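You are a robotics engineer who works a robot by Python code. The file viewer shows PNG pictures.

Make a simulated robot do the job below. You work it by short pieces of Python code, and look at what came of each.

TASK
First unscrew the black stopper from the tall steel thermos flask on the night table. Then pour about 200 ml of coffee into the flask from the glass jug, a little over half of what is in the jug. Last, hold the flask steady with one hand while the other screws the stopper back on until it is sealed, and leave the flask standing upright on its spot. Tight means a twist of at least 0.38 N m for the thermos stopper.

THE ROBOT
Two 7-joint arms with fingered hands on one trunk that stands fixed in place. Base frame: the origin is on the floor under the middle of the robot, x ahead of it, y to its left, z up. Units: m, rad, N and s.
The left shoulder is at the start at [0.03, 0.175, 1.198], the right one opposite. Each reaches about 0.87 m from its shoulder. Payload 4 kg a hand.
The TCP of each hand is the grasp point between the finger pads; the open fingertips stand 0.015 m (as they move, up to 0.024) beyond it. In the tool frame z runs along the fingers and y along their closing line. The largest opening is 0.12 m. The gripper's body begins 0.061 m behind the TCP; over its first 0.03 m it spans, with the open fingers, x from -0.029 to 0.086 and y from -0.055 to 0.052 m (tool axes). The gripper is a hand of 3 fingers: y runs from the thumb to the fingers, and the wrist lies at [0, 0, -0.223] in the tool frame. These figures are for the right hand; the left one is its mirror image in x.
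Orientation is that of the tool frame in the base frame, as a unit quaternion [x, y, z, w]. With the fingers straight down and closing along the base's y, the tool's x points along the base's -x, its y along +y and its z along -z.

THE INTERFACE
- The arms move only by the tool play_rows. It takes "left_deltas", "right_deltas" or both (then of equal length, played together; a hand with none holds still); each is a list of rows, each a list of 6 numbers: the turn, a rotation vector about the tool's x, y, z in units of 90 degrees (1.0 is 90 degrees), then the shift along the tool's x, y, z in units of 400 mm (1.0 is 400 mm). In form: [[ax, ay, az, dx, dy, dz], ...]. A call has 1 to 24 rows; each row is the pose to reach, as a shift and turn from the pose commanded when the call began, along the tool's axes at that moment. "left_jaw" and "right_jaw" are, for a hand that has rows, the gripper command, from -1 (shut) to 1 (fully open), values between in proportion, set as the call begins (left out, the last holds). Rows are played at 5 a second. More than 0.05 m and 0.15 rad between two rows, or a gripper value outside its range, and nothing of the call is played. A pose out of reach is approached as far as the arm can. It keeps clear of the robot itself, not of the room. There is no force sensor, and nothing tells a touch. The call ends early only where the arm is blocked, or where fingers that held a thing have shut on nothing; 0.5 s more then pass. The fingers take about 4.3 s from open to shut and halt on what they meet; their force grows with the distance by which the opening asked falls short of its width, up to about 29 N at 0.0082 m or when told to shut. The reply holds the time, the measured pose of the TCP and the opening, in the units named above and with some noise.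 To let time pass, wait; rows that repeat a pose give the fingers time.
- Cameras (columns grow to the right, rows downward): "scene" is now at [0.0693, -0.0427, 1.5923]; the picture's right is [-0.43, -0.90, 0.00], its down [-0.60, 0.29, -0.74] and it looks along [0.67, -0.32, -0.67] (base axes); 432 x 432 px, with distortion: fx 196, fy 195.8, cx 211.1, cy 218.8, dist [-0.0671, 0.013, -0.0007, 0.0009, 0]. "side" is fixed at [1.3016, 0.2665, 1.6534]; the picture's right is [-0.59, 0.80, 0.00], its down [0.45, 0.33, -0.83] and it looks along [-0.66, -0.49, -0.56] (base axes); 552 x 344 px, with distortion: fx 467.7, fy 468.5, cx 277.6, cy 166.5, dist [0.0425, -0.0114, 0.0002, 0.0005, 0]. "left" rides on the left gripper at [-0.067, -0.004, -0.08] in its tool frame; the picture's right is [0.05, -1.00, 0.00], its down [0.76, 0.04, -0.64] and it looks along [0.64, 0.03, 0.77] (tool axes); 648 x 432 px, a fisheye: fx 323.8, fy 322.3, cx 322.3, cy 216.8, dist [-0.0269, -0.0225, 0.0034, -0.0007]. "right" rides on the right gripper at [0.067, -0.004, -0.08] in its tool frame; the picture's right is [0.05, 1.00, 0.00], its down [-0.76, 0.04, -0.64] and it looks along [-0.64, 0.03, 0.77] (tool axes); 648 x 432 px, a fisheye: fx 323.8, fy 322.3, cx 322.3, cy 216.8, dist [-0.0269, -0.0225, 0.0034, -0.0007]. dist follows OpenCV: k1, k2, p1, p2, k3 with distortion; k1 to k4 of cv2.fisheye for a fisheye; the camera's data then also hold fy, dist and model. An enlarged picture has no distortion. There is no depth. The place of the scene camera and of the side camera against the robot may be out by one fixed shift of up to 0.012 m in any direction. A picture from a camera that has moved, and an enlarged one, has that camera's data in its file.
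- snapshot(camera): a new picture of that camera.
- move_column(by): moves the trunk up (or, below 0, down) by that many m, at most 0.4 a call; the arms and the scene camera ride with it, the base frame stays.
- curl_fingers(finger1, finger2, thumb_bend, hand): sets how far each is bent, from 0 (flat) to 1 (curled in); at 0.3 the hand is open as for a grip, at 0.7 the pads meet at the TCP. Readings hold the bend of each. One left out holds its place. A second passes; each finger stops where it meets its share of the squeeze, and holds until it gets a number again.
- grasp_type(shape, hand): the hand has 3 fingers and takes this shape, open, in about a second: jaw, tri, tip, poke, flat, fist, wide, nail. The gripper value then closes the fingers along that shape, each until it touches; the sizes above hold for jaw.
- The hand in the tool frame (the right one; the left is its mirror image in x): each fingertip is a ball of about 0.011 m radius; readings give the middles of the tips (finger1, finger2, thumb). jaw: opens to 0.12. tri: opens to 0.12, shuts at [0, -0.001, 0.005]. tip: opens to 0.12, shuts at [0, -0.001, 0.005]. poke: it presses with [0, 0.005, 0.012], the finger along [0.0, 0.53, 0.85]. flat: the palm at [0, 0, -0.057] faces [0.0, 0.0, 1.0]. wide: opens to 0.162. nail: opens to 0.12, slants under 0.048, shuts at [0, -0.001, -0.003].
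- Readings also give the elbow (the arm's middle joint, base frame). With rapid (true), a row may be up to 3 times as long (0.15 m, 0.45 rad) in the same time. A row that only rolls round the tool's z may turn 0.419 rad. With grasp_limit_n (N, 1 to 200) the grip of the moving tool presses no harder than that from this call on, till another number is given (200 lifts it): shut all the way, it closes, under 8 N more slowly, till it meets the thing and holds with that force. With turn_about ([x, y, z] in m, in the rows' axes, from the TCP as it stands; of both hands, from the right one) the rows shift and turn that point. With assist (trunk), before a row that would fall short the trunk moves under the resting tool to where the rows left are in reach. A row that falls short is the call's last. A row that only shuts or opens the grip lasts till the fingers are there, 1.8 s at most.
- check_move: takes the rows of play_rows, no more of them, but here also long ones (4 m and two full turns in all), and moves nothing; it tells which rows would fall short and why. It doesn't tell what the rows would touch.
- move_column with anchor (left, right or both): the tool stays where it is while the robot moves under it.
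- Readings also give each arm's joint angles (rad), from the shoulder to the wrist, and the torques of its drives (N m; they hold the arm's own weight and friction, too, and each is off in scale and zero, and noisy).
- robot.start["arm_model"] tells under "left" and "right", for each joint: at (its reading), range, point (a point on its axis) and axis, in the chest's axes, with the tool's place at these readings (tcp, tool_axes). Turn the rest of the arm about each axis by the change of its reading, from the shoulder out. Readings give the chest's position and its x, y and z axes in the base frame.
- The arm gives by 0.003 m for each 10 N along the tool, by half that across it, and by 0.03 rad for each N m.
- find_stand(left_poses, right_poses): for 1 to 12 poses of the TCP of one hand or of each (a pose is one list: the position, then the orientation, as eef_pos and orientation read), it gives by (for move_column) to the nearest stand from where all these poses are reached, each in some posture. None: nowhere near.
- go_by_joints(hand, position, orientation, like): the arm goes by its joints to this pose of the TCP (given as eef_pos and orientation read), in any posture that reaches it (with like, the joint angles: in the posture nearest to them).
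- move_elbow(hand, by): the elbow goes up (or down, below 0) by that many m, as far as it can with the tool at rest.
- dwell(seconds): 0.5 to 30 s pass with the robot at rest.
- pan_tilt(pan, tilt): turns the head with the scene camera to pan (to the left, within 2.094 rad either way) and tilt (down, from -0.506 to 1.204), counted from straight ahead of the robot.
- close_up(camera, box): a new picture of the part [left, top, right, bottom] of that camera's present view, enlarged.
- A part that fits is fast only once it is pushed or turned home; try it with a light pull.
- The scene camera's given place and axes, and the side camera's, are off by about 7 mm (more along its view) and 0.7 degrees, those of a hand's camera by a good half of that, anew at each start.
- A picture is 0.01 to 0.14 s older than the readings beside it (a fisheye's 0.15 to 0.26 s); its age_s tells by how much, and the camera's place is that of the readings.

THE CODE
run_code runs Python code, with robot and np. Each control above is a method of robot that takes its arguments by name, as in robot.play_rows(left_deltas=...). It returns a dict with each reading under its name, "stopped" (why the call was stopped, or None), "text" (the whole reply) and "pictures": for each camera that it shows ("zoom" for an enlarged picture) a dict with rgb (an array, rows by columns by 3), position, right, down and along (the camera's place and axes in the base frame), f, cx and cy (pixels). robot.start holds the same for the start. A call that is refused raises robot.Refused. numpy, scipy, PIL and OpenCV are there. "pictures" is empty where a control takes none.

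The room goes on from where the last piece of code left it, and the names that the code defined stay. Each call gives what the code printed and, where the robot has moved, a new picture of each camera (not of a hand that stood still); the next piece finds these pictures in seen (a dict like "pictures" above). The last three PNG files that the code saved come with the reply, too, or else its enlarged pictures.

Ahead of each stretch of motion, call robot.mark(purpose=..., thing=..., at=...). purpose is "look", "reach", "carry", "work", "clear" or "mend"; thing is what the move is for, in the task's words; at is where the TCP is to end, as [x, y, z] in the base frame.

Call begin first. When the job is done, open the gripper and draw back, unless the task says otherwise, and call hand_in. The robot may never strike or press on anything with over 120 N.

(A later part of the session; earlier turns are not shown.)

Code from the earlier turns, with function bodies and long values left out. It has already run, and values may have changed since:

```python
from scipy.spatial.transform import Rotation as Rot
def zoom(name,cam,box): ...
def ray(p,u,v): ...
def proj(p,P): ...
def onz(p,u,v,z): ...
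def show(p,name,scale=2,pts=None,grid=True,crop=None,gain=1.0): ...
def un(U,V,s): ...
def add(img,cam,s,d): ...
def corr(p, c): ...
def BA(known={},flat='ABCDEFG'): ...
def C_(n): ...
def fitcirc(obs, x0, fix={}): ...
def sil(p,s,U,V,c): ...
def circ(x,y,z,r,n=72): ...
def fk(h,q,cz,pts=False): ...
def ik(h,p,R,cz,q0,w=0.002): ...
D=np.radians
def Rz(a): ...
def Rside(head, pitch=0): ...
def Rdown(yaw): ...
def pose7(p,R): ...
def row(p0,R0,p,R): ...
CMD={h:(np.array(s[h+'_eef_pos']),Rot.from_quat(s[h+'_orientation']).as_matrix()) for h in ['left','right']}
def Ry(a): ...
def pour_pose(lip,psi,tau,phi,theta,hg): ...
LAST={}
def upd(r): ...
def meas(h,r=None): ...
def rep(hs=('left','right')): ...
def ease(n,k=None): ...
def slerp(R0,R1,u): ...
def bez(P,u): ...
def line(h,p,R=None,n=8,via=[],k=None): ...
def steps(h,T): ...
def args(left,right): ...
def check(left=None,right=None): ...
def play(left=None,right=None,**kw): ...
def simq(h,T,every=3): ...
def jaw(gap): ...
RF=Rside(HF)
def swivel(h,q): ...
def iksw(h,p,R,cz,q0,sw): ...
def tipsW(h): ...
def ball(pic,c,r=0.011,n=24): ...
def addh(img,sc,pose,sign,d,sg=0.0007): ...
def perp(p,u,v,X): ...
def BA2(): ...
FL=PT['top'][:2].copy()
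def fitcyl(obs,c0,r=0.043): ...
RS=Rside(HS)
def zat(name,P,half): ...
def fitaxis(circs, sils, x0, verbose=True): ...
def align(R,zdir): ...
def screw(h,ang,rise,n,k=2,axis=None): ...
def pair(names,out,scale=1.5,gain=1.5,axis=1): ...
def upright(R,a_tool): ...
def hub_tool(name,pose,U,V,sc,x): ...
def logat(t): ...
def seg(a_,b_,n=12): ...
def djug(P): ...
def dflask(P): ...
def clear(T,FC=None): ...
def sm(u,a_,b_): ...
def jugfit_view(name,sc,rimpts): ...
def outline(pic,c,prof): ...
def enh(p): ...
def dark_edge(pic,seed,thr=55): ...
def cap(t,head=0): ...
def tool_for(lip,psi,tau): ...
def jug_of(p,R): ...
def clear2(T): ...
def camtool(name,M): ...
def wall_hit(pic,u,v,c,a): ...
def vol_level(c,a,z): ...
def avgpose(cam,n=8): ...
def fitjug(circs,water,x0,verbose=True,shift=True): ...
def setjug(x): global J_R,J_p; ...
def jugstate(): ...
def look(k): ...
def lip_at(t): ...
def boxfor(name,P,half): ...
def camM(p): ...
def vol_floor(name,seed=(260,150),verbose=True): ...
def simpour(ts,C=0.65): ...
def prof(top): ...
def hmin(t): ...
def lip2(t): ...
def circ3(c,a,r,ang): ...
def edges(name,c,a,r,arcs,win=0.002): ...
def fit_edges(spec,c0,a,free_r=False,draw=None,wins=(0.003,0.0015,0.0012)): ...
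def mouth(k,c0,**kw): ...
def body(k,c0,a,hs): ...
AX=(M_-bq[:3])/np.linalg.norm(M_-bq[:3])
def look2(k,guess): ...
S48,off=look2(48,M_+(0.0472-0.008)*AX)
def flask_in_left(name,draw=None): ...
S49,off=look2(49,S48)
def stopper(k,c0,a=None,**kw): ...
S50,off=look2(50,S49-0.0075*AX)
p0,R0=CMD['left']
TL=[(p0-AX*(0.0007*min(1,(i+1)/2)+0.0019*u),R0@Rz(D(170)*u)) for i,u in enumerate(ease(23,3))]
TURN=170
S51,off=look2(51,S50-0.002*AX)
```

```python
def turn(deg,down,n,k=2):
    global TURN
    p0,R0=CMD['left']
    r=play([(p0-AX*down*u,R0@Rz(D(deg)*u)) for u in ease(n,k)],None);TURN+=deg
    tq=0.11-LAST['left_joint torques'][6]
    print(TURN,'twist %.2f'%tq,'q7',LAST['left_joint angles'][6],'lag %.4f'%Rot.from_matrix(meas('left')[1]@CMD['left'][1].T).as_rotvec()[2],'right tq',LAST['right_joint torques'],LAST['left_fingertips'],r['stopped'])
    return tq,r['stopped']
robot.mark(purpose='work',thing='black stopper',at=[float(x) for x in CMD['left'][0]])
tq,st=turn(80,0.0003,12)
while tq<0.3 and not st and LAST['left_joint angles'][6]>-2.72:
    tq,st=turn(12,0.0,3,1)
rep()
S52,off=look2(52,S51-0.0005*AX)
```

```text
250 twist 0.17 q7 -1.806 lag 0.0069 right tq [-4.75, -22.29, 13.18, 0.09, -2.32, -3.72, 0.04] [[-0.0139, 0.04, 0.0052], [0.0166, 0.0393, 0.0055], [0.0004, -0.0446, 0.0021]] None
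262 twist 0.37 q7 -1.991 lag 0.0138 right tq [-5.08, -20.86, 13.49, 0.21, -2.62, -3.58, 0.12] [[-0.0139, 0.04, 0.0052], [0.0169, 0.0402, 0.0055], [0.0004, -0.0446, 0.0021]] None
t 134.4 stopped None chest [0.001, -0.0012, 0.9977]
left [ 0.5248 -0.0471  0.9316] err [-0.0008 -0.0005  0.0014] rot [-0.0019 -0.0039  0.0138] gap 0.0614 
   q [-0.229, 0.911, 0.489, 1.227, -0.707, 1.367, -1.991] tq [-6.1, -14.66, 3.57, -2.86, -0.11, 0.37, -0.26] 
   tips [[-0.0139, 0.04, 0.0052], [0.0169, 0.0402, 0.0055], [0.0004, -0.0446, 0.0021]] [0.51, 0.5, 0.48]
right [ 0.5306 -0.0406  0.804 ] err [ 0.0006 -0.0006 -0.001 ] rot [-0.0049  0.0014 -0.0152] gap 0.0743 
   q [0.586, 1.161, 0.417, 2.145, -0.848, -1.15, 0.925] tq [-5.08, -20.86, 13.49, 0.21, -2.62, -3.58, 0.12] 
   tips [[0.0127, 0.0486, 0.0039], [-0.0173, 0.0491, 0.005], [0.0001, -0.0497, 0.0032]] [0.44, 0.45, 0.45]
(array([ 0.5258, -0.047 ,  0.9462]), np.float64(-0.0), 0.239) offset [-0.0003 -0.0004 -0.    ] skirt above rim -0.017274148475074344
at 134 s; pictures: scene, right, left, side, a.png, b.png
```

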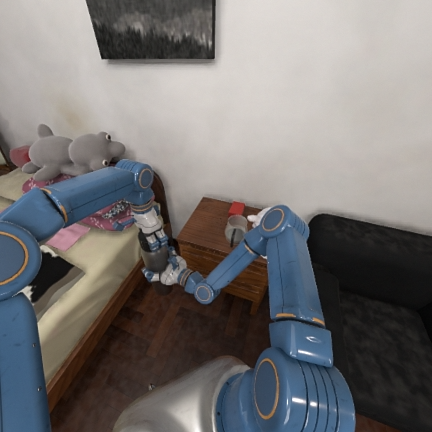

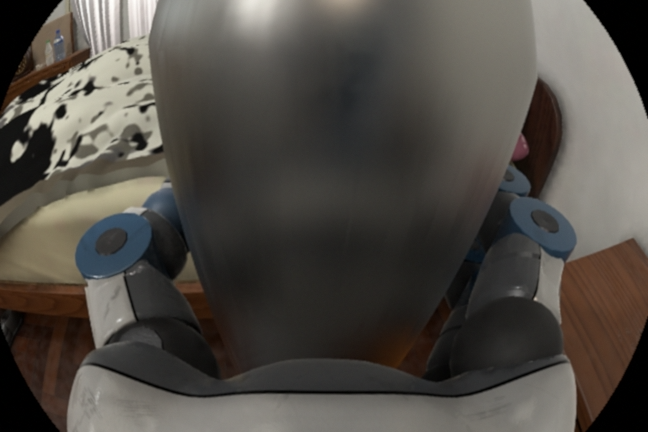

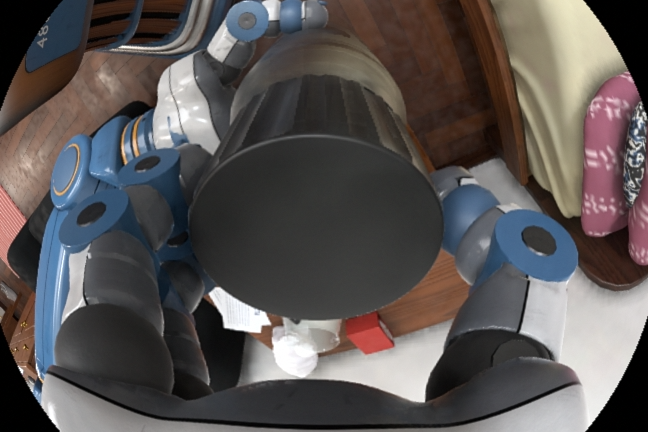

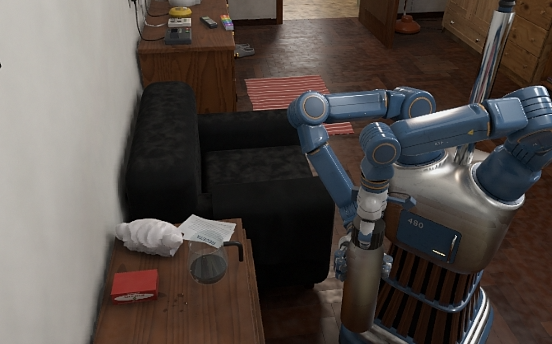

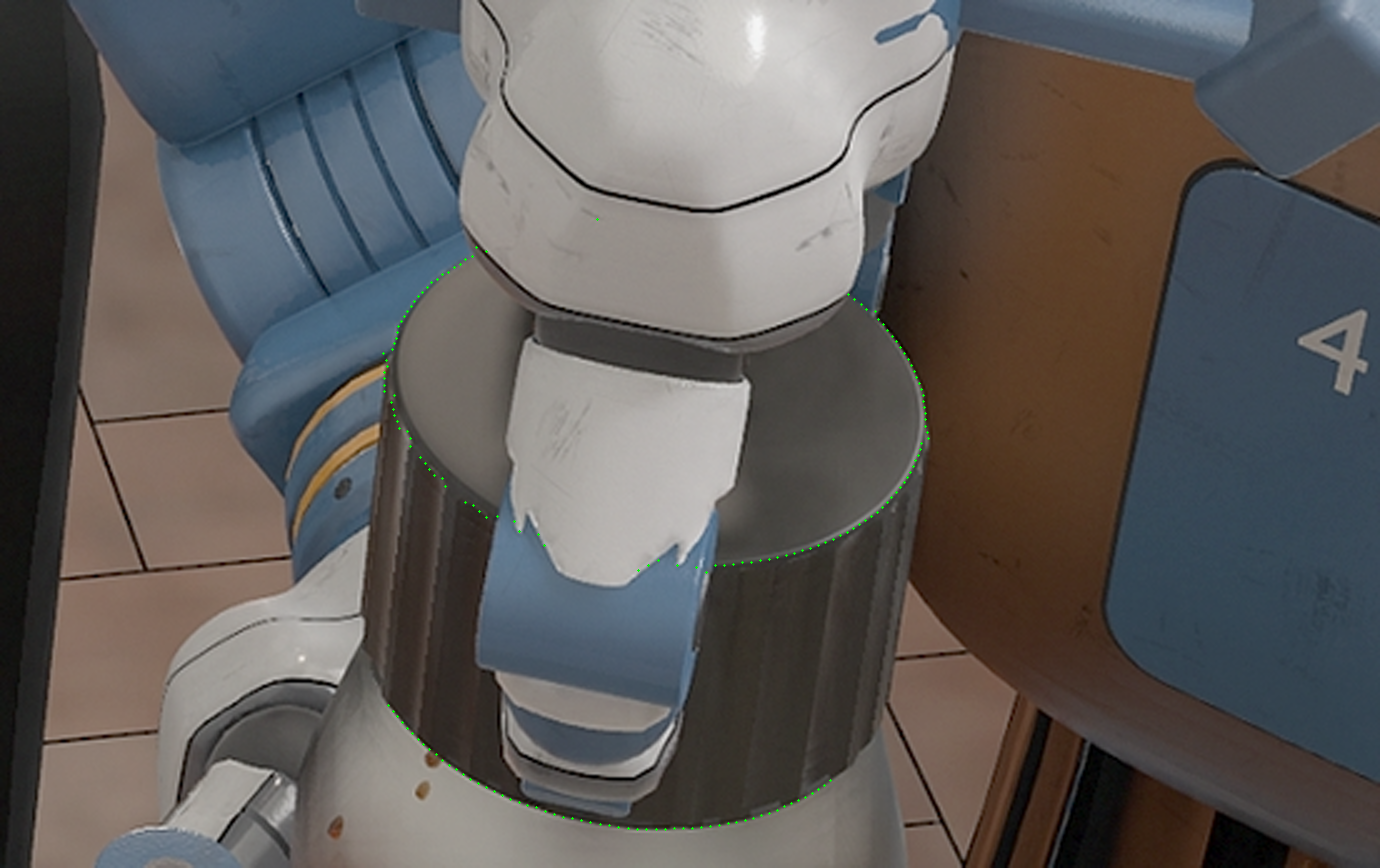

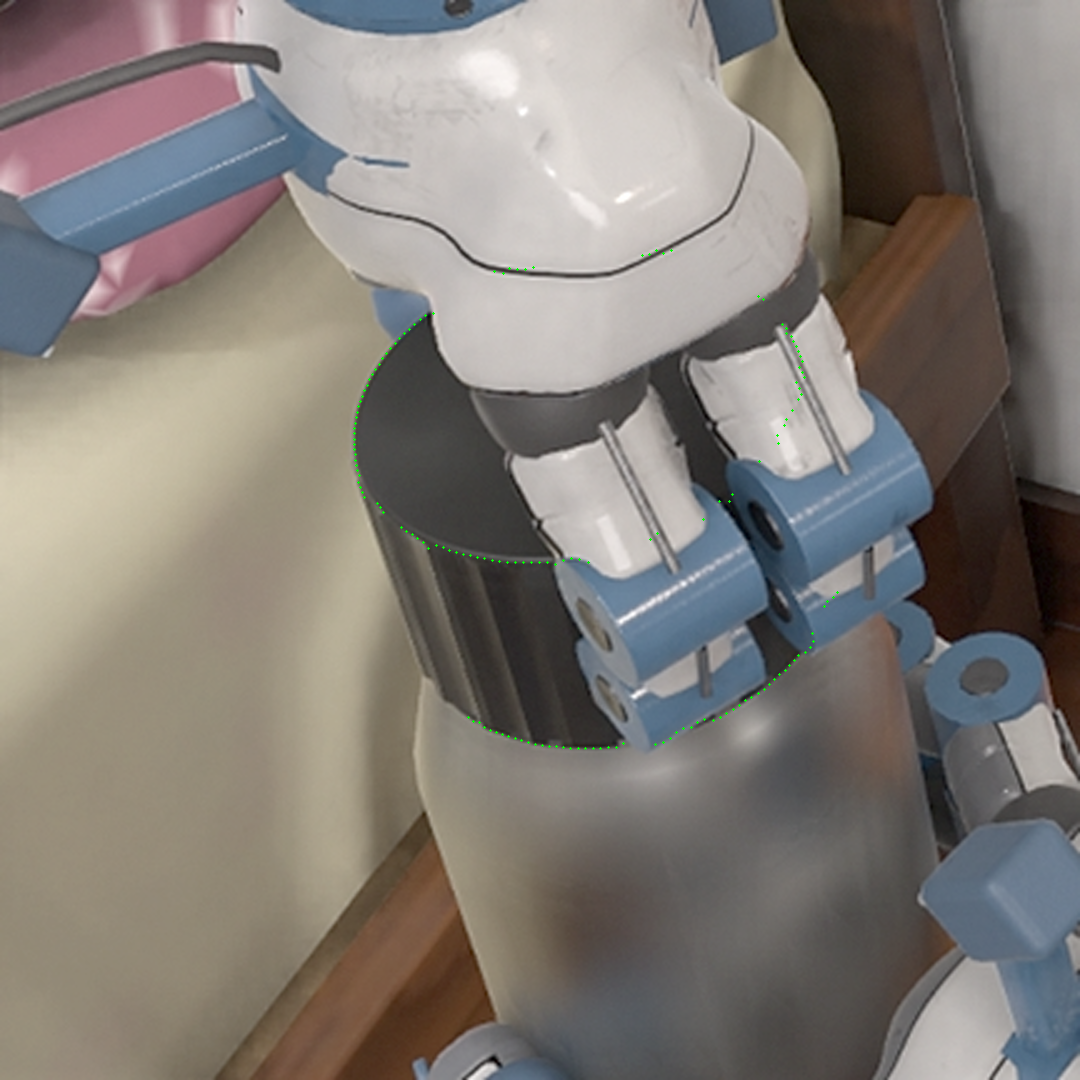

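```python
tq,st=turn(11,0.0,4,1)
n_=0
while tq<0.62 and not st and n_<3:
    tq,st=turn(5,0.0,2,1);n_+=1
rep()
S53,off=look2(53,S52)
```

```text
273 twist 0.50 q7 -2.162 lag 0.0252 right tq [-4.79, -21.36, 12.87, 0.55, -2.73, -2.91, 0.07] [[-0.0118, 0.04, 0.0052], [0.0175, 0.0402, 0.0047], [0.0004, -0.0446, 0.0021]] None
278 twist 0.63 q7 -2.255 lag 0.0191 right tq [-4.44, -20.33, 12.21, 0.15, -2.87, -2.59, 0.3] [[-0.0118, 0.04, 0.0052], [0.0175, 0.0402, 0.0047], [0.0004, -0.0446, 0.0021]] None
t 136.3 stopped None chest [0.0009, -0.0011, 0.9977]
left [ 0.5252 -0.0469  0.9317] err [-0.0004 -0.0003  0.0015] rot [0.0015 0.0005 0.0191] gap 0.0614 
   q [-0.206, 0.927, 0.536, 1.218, -0.74, 1.389, -2.255] tq [-7.4, -16.13, 3.83, -3.16, -0.24, 0.32, -0.52] 
   tips [[-0.0118, 0.04, 0.0052], [0.0175, 0.0402, 0.0047], [0.0004, -0.0446, 0.0021]] [0.5, 0.51, 0.48]
right [ 0.5309 -0.0407  0.8043] err [ 0.0009 -0.0007 -0.0007] rot [-0.0004  0.0013 -0.008 ] gap 0.0736 
   q [0.588, 1.161, 0.417, 2.142, -0.855, -1.145, 0.934] tq [-4.44, -20.33, 12.21, 0.15, -2.87, -2.59, 0.3] 
   tips [[0.0127, 0.0486, 0.0039], [-0.0175, 0.0477, 0.0053], [0.0001, -0.0497, 0.0032]] [0.45, 0.45, 0.45]
(array([ 0.5262, -0.0474,  0.9462]), np.float64(-0.0), 0.247) offset [ 0.0001 -0.0008 -0.    ] skirt above rim -0.017348084506251978
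at 136 s; pictures: scene, right, left, side, a.png, b.png
```

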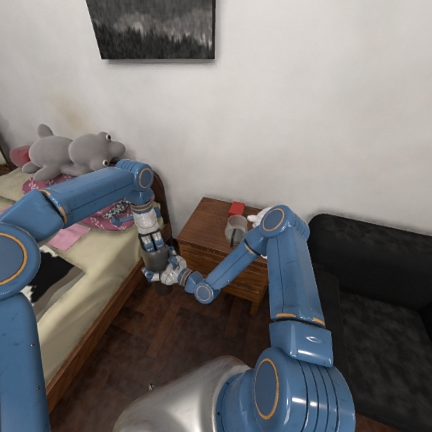

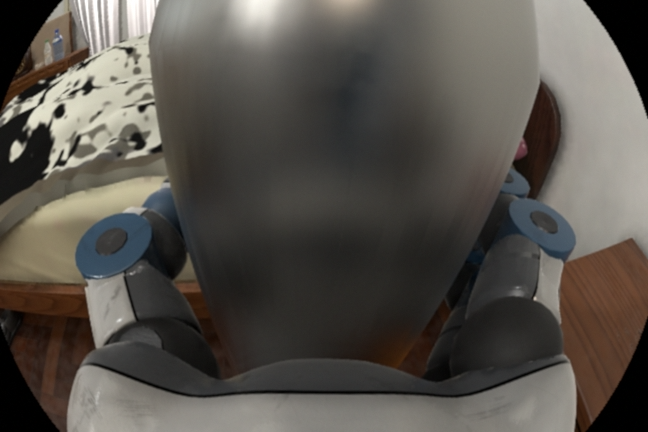

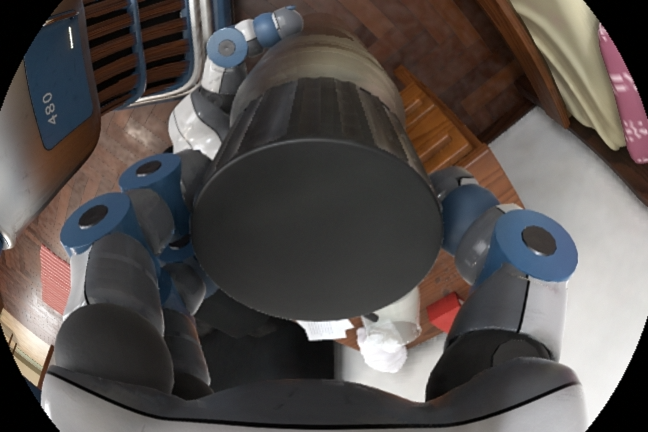

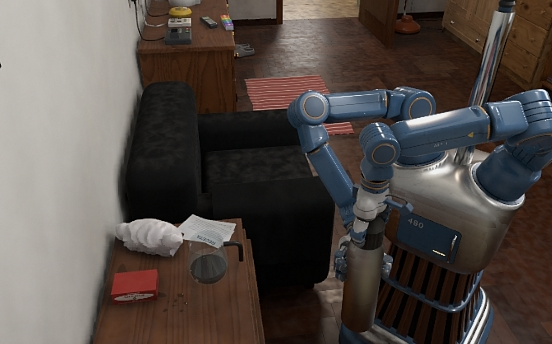

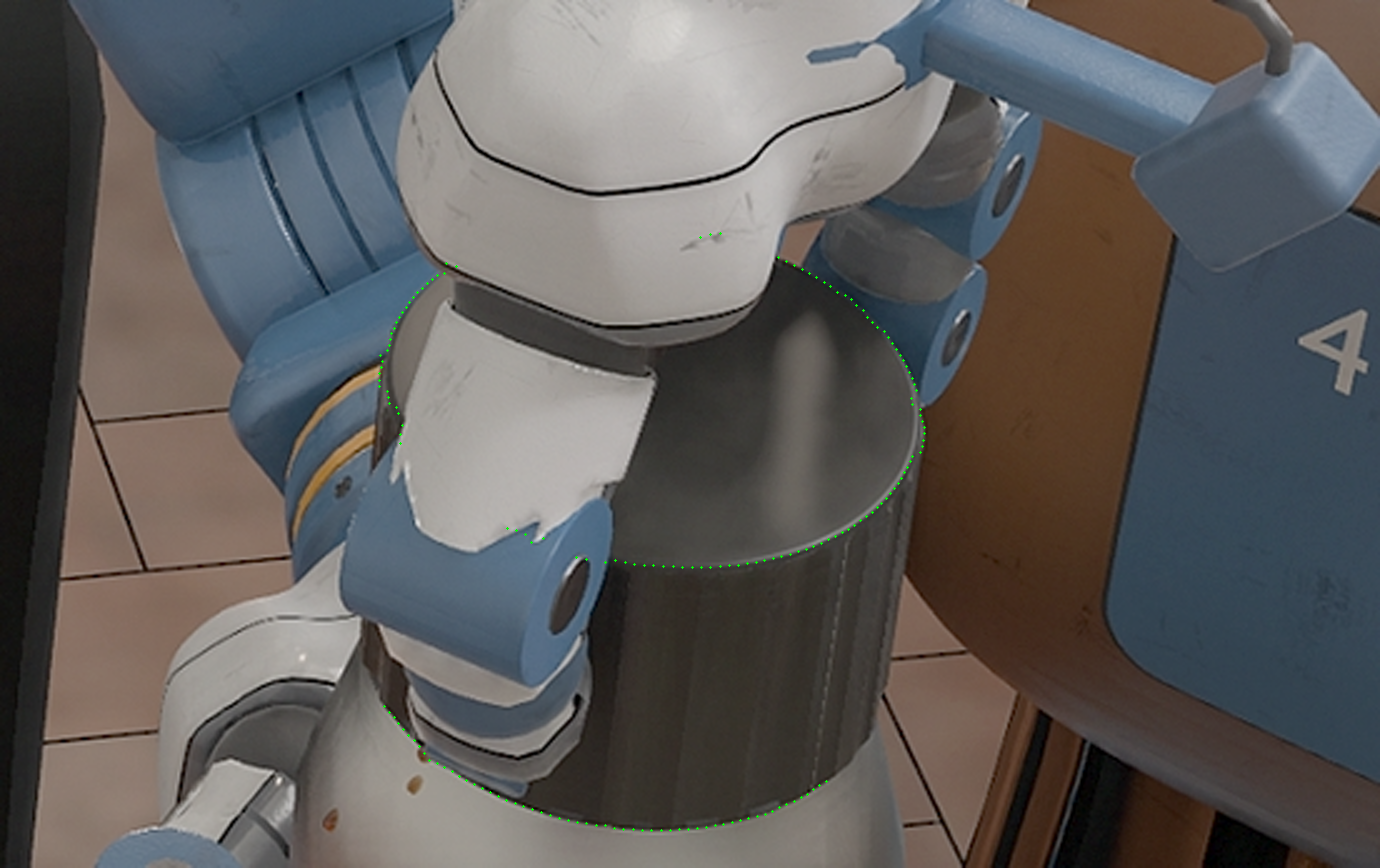

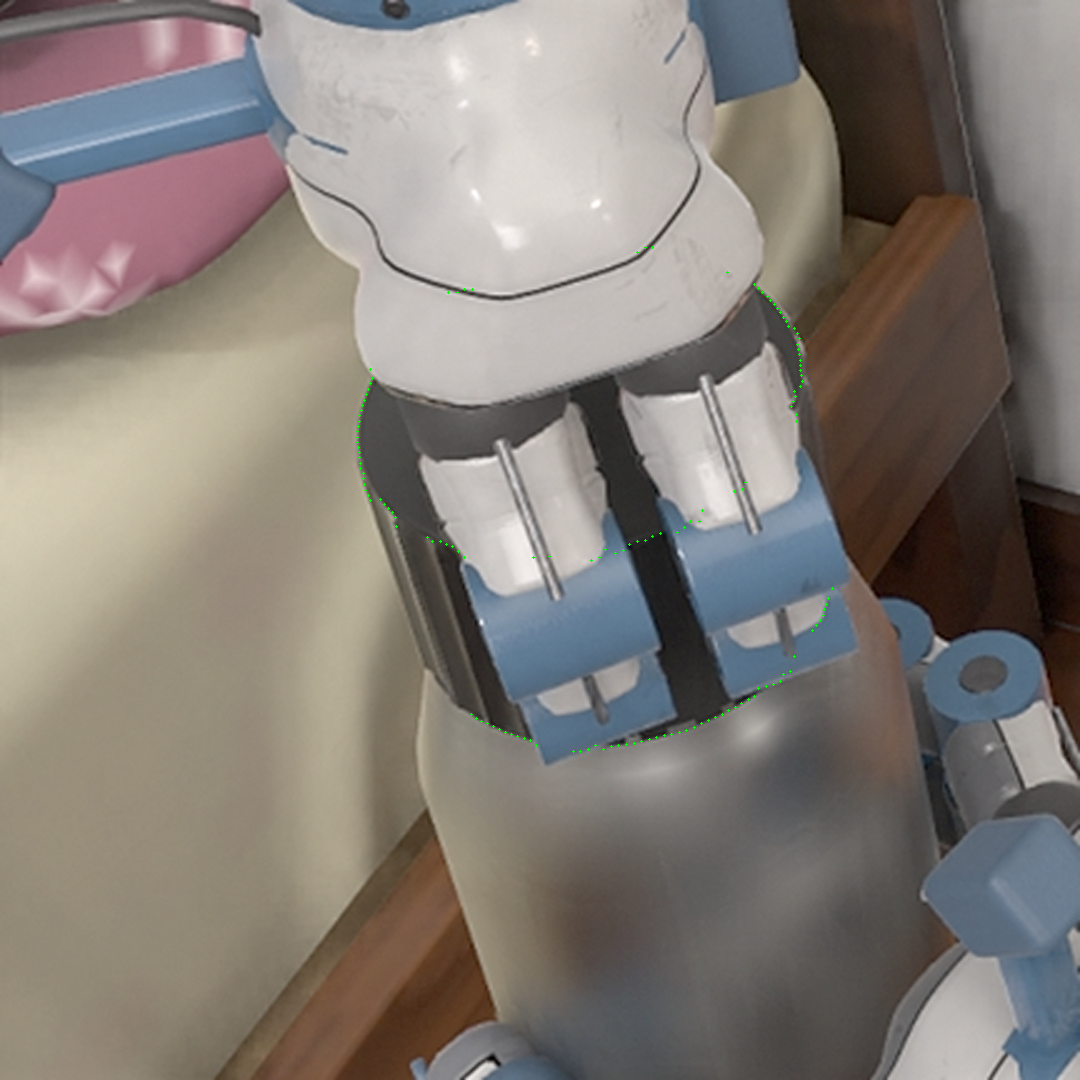

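```python
pL,RL=CMD['left']
pe=np.array([0.46,0.06,1.05])
robot.mark(purpose='clear',thing='black stopper',at=[float(x) for x in pe])
play([CMD['left']],None,left_jaw=jaw(0.095))
rep(('left',))
TL=[(bez([pL,pL+[0,0,0.07],pL+[-0.01,0.0,0.11],pe],u),RL) for u in ease(10,3)]
check(TL,None)
print(LAST['left_finger_gap'])
```

```text
t 137.6 stopped None chest [0.0009, -0.0012, 0.9977]
left [ 0.5249 -0.0471  0.932 ] err [-0.0007 -0.0005  0.0018] rot [ 0.0015  0.0036 -0.0021] gap 0.0941 
   q [-0.204, 0.927, 0.539, 1.218, -0.742, 1.391, -2.272] tq [-6.38, -15.7, 3.77, -3.32, 0.09, 0.15, 0.11] 
   tips [[-0.0149, 0.057, 0.0048], [0.0147, 0.0576, 0.0048], [-0.0003, -0.0604, 0.0019]] [0.39, 0.38, 0.39]
left steps (np.float64(0.0319), 0.0)
every row is in reach
left fingertips at the last pose, as now bent (base frame): [[0.402, 0.074, 1.046], [0.402, 0.044, 1.045], [0.52, 0.061, 1.048]]
0.0941
at 138 s; pictures: scene, right, left, side
```

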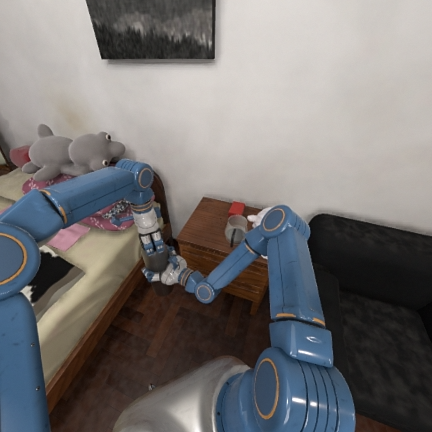

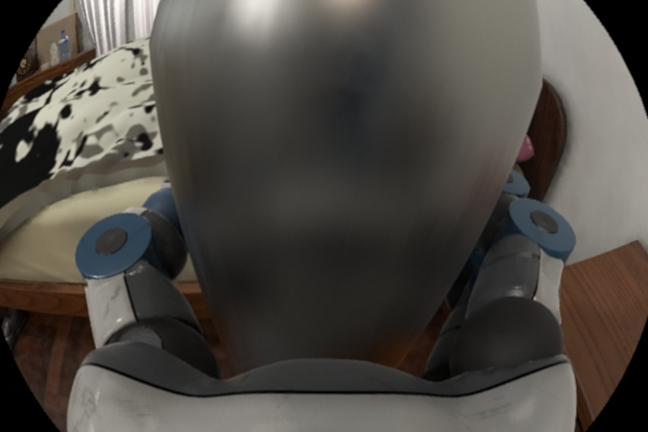

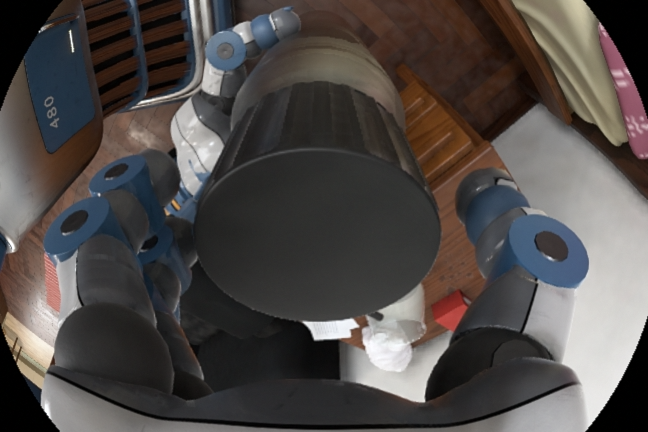

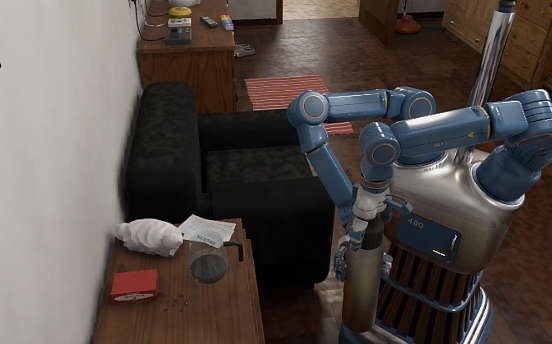

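```python
play(TL,None,left_jaw=1)
rep()
p0,R0=CMD['right']
a_tool=RS.T@AX
RP=upright(RF,a_tool)
pp=np.r_[FL,0.806]+0.0045*RF[:,2]
TR=[(bez([p0,p0+[0.04,-0.06,0.055],pp+[0,0,0.06],pp+[0,0,0.04],pp+[0,0,0.004]],u),slerp(R0,RP,1-(1-u)**2.2)) for u in ease(24,6)]
check(None,TR)
for p,R in TR:
    c=p-0.0045*R[:,2]; b=c-0.187*(R@a_tool); w=p-0.223*R[:,2]
    print(p.round(3),'bottom',b.round(3),'to jug',round(np.linalg.norm(b[:2]-[0.643,-0.46]),3),'wrist',w.round(3))
```

```text
t 140.0 stopped None chest [0.0008, -0.0011, 0.9977]
left [0.4579 0.0596 1.0528] err [-0.0021 -0.0004  0.0028] rot [-0.0013  0.0007 -0.0007] gap 0.1195 
   q [-0.026, 0.494, 0.618, 1.473, -0.581, 1.504, -2.398] tq [-4.59, -11.86, 3.2, -3.43, 0.1, 0.17, 0.1] 
   tips [[-0.0143, 0.0711, 0.0053], [0.0153, 0.0704, 0.0051], [0.0006, -0.072, 0.0034]] [0.3, 0.29, 0.3]
right [ 0.5302 -0.0403  0.8041] err [ 0.0002 -0.0003 -0.0009] rot [0.005  0.0031 0.0044] gap 0.0737 
   q [0.592, 1.159, 0.415, 2.136, -0.874, -1.134, 0.951] tq [-4.69, -21.29, 12.79, 0.12, -2.29, -3.57, -0.11] 
   tips [[0.0127, 0.0486, 0.0039], [-0.018, 0.0483, 0.0046], [0.0001, -0.0497, 0.0032]] [0.45, 0.45, 0.45]
right steps (np.float64(0.0412), 0.079)
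every row is in reach
right fingertips at the last pose, as now bent (base frame): [[0.808, -0.418, 0.824], [0.808, -0.418, 0.793], [0.828, -0.322, 0.809]]
[ 0.531 -0.041  0.806] bottom [ 0.527 -0.04   0.619] to jug 0.436 wrist [ 0.347 -0.167  0.806]
[ 0.533 -0.045  0.809] bottom [ 0.53  -0.044  0.622] to jug 0.432 wrist [ 0.346 -0.167  0.809]
[ 0.539 -0.052  0.814] bottom [ 0.535 -0.051  0.627] to jug 0.423 wrist [ 0.347 -0.166  0.814]
[ 0.548 -0.064  0.82 ] bottom [ 0.544 -0.063  0.633] to jug 0.409 wrist [ 0.35  -0.167  0.82 ]
[ 0.562 -0.082  0.827] bottom [ 0.559 -0.081  0.64 ] to jug 0.389 wrist [ 0.358 -0.171  0.828]
[ 0.583 -0.107  0.834] bottom [ 0.579 -0.105  0.647] to jug 0.36 wrist [ 0.372 -0.18   0.835]
[ 0.608 -0.136  0.84 ] bottom [ 0.604 -0.135  0.653] to jug 0.327 wrist [ 0.392 -0.192  0.842]
[ 0.635 -0.167  0.845] bottom [ 0.631 -0.166  0.658] to jug 0.294 wrist [ 0.415 -0.208  0.847]
[ 0.662 -0.198  0.849] bottom [ 0.658 -0.197  0.662] to jug 0.263 wrist [ 0.44  -0.224  0.851]
[ 0.688 -0.228  0.851] bottom [ 0.684 -0.227  0.664] to jug 0.237 wrist [ 0.465 -0.241  0.853]
[ 0.713 -0.256  0.852] bottom [ 0.709 -0.255  0.665] to jug 0.215 wrist [ 0.49  -0.257  0.855]
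[ 0.736 -0.282  0.852] bottom [ 0.731 -0.281  0.665] to jug 0.2 wrist [ 0.513 -0.272  0.855]
[ 0.756 -0.304  0.851] bottom [ 0.751 -0.303  0.664] to jug 0.191 wrist [ 0.534 -0.285  0.854]
[ 0.773 -0.323  0.849] bottom [ 0.769 -0.322  0.662] to jug 0.186 wrist [ 0.552 -0.296  0.851]
[ 0.787 -0.339  0.846] bottom [ 0.783 -0.338  0.659] to jug 0.185 wrist [ 0.566 -0.305  0.848]
[ 0.798 -0.351  0.842] bottom [ 0.793 -0.35   0.655] to jug 0.186 wrist [ 0.578 -0.312  0.844]
[ 0.805 -0.36   0.837] bottom [ 0.801 -0.359  0.65 ] to jug 0.188 wrist [ 0.587 -0.316  0.84 ]
[ 0.811 -0.365  0.831] bottom [ 0.806 -0.364  0.644] to jug 0.189 wrist [ 0.592 -0.319  0.834]
[ 0.813 -0.368  0.825] bottom [ 0.809 -0.367  0.638] to jug 0.19 wrist [ 0.596 -0.319  0.828]
[ 0.814 -0.369  0.82 ] bottom [ 0.81  -0.368  0.633] to jug 0.19 wrist [ 0.597 -0.32   0.823]
[ 0.814 -0.37   0.816] bottom [ 0.81  -0.369  0.629] to jug 0.19 wrist [ 0.597 -0.32   0.819]
[ 0.815 -0.37   0.813] bottom [ 0.81  -0.369  0.626] to jug 0.19 wrist [ 0.597 -0.319  0.815]
[ 0.815 -0.37   0.811] bottom [ 0.81  -0.369  0.624] to jug 0.19 wrist [ 0.597 -0.319  0.813]
[ 0.815 -0.37   0.81 ] bottom [ 0.81  -0.369  0.623] to jug 0.19 wrist [ 0.597 -0.319  0.813]
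at 140 s; pictures: scene, left, side
```

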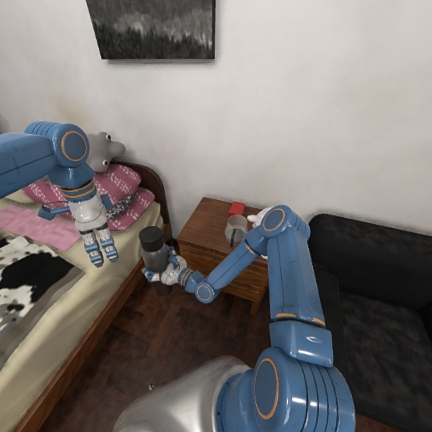

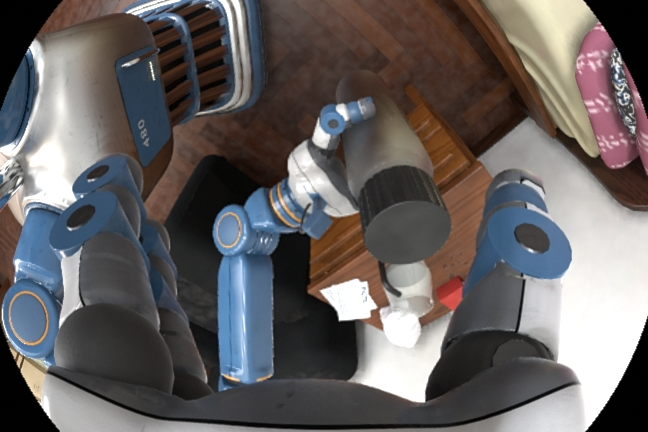

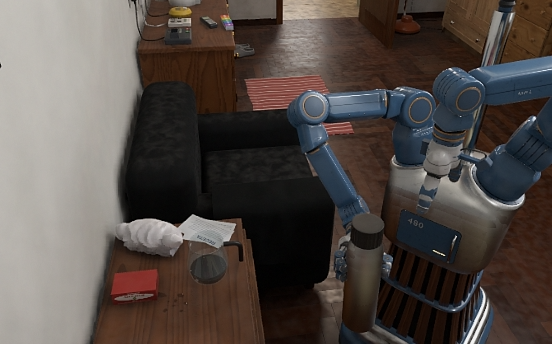

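```python
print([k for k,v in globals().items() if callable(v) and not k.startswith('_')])
pm,Rm=meas('right')
c=pm-0.0045*Rm[:,2]
a=Rm@a_tool
print(a)
def ring(c,a,r,n=40):
    e1=np.cross(a,[1,0,0]);e1/=np.linalg.norm(e1);e2=np.cross(a,e1)
    return np.array([c+r*(np.cos(t)*e1+np.sin(t)*e2) for t in np.linspace(0,2*np.pi,n,endpoint=False)])
pts=np.vstack([ring(c+h*a,a,r) for h,r in ((-0.187,0.0375),(-0.1,0.0375),(0.05,0.0375),(0.142,0.0315))])
for nm,half,o in (('d_f',90,'a'),('s_f',40,'b'),('l_f',130,'c')):
    z=zat(nm,[c+0.0*a],half)
    show(z,o,1.5 if z['rgb'].shape[1]<700 else 1,pts=pts,gain=1.5)
```

```text
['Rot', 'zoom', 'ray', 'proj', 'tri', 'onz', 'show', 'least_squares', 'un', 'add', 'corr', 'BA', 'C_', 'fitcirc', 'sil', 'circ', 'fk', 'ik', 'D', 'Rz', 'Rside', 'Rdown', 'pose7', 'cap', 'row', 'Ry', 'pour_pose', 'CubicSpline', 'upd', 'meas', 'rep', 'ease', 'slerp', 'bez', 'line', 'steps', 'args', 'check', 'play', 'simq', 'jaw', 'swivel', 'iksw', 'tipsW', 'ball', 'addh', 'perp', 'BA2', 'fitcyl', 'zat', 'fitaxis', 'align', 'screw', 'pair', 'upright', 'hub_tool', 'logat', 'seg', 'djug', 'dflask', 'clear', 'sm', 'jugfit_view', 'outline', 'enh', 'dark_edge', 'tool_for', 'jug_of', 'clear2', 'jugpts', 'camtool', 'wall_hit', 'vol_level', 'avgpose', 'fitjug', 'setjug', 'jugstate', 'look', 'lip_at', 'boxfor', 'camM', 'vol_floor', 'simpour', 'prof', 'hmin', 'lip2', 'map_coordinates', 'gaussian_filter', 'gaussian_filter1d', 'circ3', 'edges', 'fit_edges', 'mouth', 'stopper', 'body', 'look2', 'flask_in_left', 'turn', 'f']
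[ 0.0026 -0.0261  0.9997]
at 140 s; pictures: a.png, b.png, c.png
```

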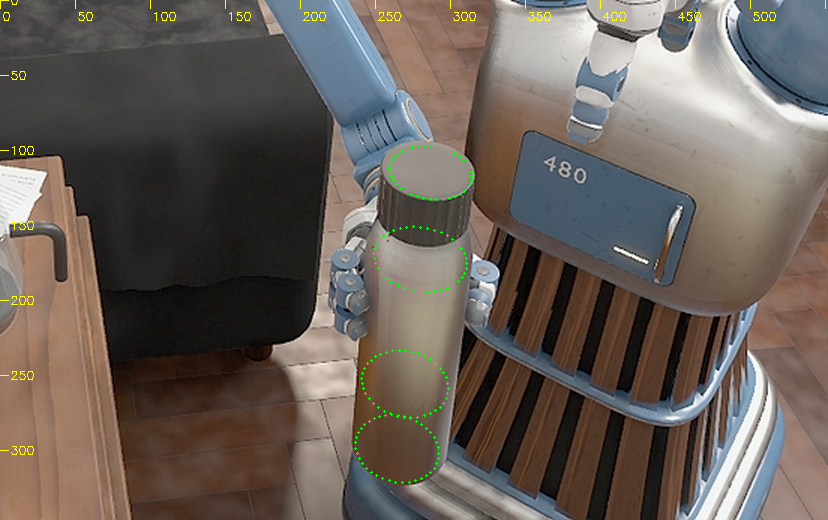

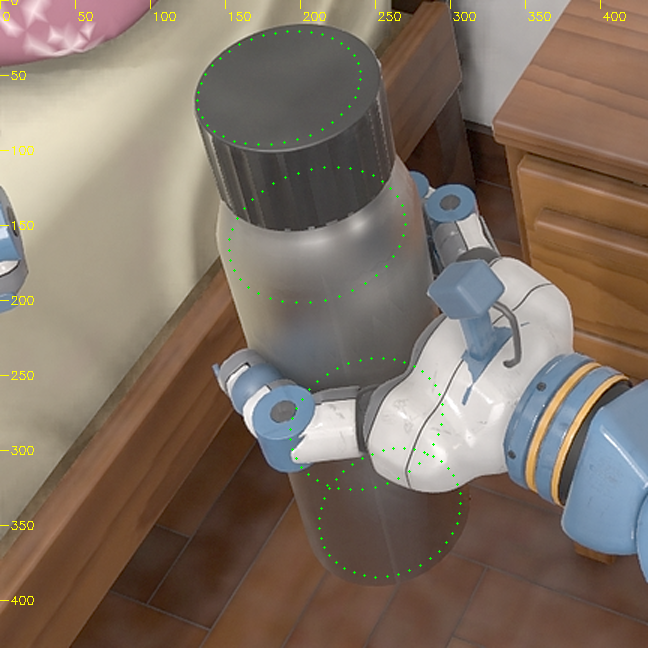

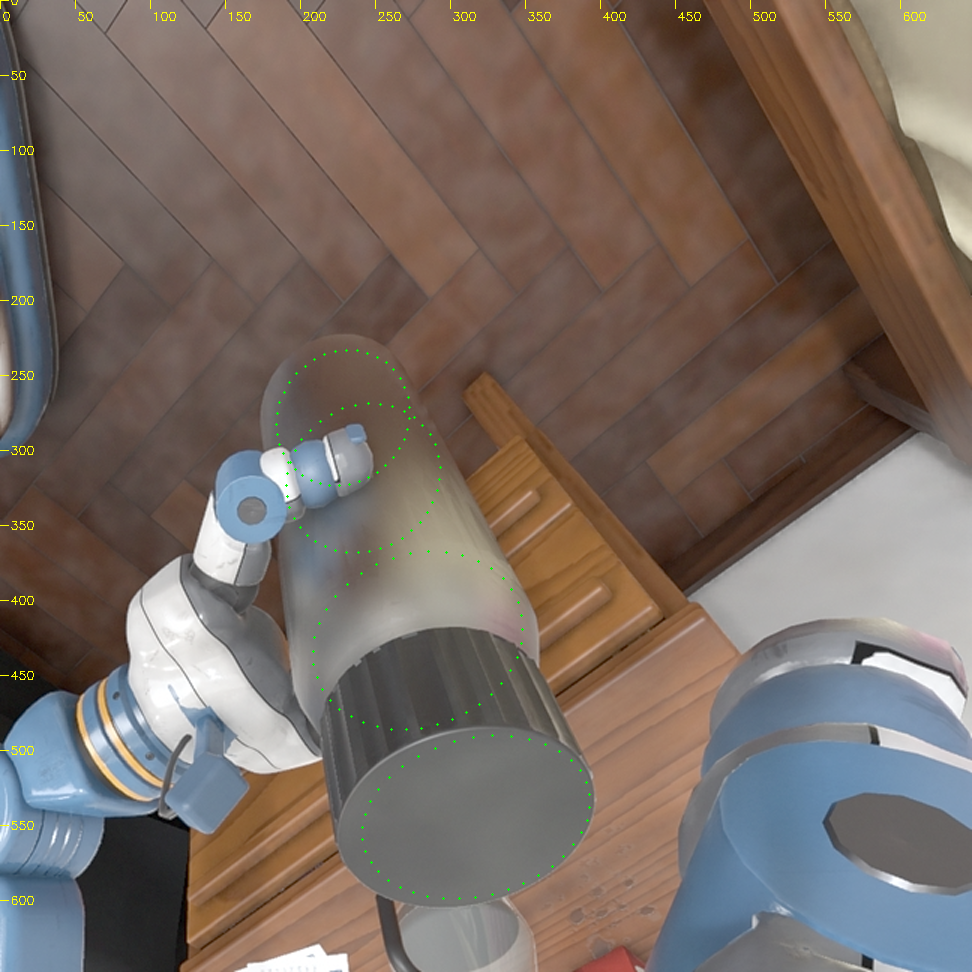

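```python
top0=np.array([0.5256,-0.0469,0.9462])
zat('d90',[top0-[0,0,.02]],26);zat('s90',[top0-[0,0,.03]],28)
S=stopper(90,top0,a=a);print(S)
zat('d91',[c-[0,0,.02]],70);zat('s91',[c],38)
hs=np.array([0.09,0.11,0.13,0.18,0.21,0.24,0.27,0.30,0.32])
for aa in (a,np.array([0.004,-0.04,1]),np.array([0.004,-0.05,1])):
    aa=aa/np.linalg.norm(aa);print(aa)
    for o in body(91,S[0],aa,hs): print(o)
aa=np.array([0.004,-0.04,1]);aa/=np.linalg.norm(aa)
pts=np.vstack([ring(S[0]-h*aa,aa,r,60) for h,r in ((0,0.0361),(0.10,0.043),(0.22,0.043),(0.3287,0.043))])
show(C_('d91'),'a',2.5,pts=pts,gain=1.5,crop=(150,0,400,344));show(C_('s91'),'b',2,pts=pts,gain=1.8)
```

```text
(array([ 0.5258, -0.0496,  0.9457]), np.float64(-0.0), 0.234)
[ 0.0026 -0.0261  0.9997]
('d91', array([ 0.39, -0.92]), array([42.3, 42.6, 41.5, 40.6, 40.5, 40.5, 40.2, 40.3, 40.2]))
('d91', array([-0.39,  0.92]), array([44.1, 44.5, 42.8, 45.2, 45.6, 45.6, 45.8, 45.9, 44.1]))
('s91', array([0.05, 1.  ]), array([44.1, 44.1, 44.4, 42.8, 44.3, 41.6, 45.7, 43.3, 42.7]))
('s91', array([-0.05, -1.  ]), array([43.5, 41.8, 41.9, 45. , 45.7, 45.2, 45.1, 40.5, 42.3]))
[ 0.004  -0.04    0.9992]
('d91', array([ 0.4 , -0.91]), array([45.8, 44.2, 43.2, 40.5, 43.1, 43.5, 43.1, 42.8, 42.9]))
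('d91', array([-0.4 ,  0.91]), array([42.8, 41.8, 45.4, 42.8, 43.3, 43. , 42.7, 43.1, 42.9]))
('s91', array([0.07, 1.  ]), array([42.7, 42.7, 42.7, 44.6, 41.7, 40.3, 42.3, 42.4, 42.1]))
('s91', array([-0.07, -1.  ]), array([43.3, 43.6, 43.6, 40.2, 45.2, 43.3, 45.6, 44.4, 44.6]))
[ 0.004  -0.0499  0.9987]
('d91', array([ 0.41, -0.91]), array([45.8, 45.2, 44.4, 42.1, 44.9, 45.5, 45.4, 45.4, 45.5]))
('d91', array([-0.41,  0.91]), array([41.9, 40.8, 44.3, 41.1, 41.4, 40.8, 40.4, 40.5, 40.2]))
('s91', array([0.07, 1.  ]), array([41.7, 41.6, 41.4, 41.2, 40.3, 45.3, 40.2, 40.3, 40.3]))
('s91', array([-0.07, -1.  ]), array([44.4, 44.7, 44.9, 40.3, 40.3, 43.8, 41.4, 41.3, 43.3]))
at 140 s; pictures: a.png, b.png
```

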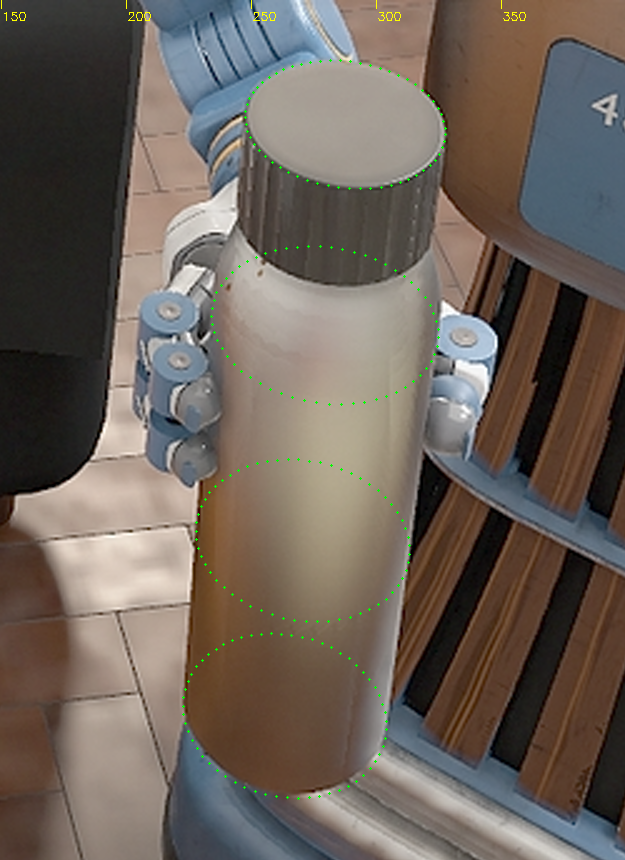

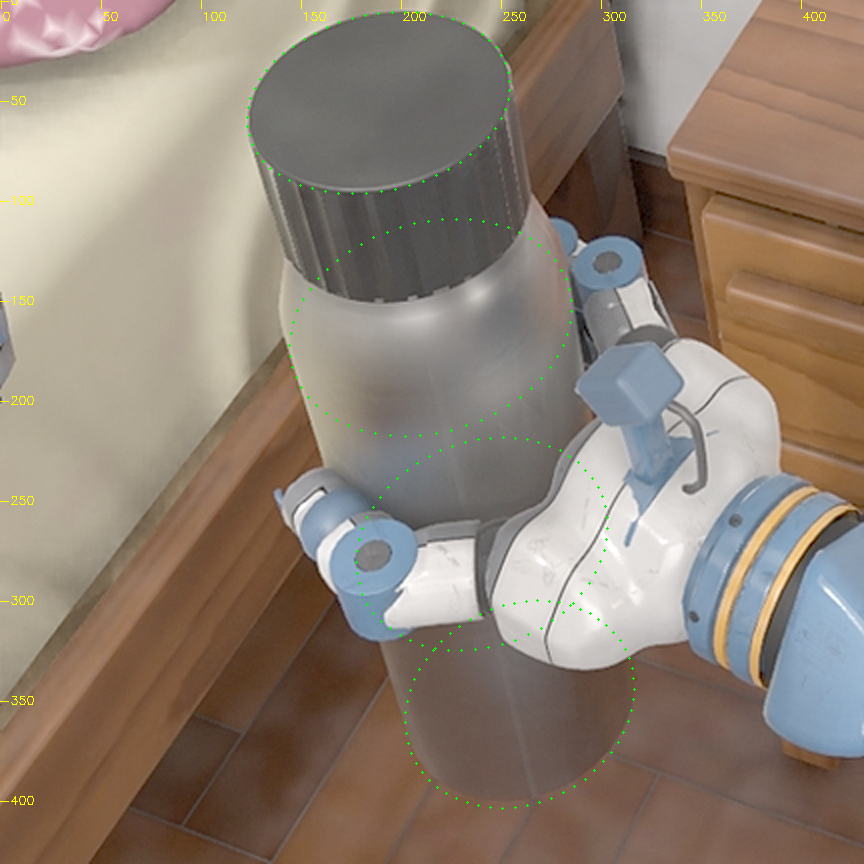

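```python
aw=np.array([0.006,-0.038,1]);aw/=np.linalg.norm(aw)
a_tool=RS.T@aw
RP=upright(RF,a_tool)
pp=np.r_[FL,0.807]+0.006*RF[:,2]
p0,R0=CMD['right']
TR=[(bez([p0,p0+[0.04,-0.06,0.06],pp+[0,0,0.06],pp+[0,0,0.035],pp],u),slerp(R0,RP,1-(1-u)**2.2)) for u in ease(24,6)]
print(steps('right',TR));t_=robot.check_move(**args(None,TR))['text'];print(t_)
assert 'every row is in reach' in t_
robot.mark(purpose='carry',thing='steel thermos flask',at=[float(x) for x in pp])
play(None,TR)
rep(('right',))
top1=np.r_[FL,0.949]
zat('d92',[top1-[0,0,.02]],26);zat('s92',[top1-[0,0,.03]],22)
try: S=stopper(92,top1,a=np.array([0,0,1.]));print(S)
except Exception as e: print(e)
zat('d93',[top1-[0,0,.15]],75);zat('s93',[top1-[0,0,.15]],38)
ez=np.array([0,0,1.])
pts=np.vstack([ring(top1-h*ez,ez,r,60) for h,r in ((0,0.0361),(0.10,0.043),(0.3287,0.043))])
show(C_('d93'),'a',2.5,pts=pts,gain=1.5,crop=(150,0,400,344));show(C_('s93'),'b',2,pts=pts,gain=1.5)
```

```text
(np.float64(0.0413), 0.0791)
every row is in reach
right fingertips at the last pose, as now bent (base frame): [[0.809, -0.418, 0.822], [0.81, -0.418, 0.791], [0.83, -0.323, 0.805]]
t 145.3 stopped None chest [0.0029, -0.0011, 0.9977]
right [ 0.8158 -0.3701  0.808 ] err [-0.0002 -0.0002  0.001 ] rot [0.0016 0.0019 0.0058] gap 0.0738 
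   q [0.513, 1.421, 0.459, 0.822, -0.382, -0.646, 1.054] tq [-6.62, -33.02, 7.85, -7.27, -1.1, -3.5, -0.15] 
   tips [[0.0127, 0.0486, 0.0039], [-0.0171, 0.0493, 0.0048], [0.0001, -0.0497, 0.0032]] [0.44, 0.45, 0.45]
(array([ 0.8095, -0.3689,  0.9497]), np.float64(0.0), 0.141)
at 145 s; pictures: scene, right, side, a.png, b.png
```

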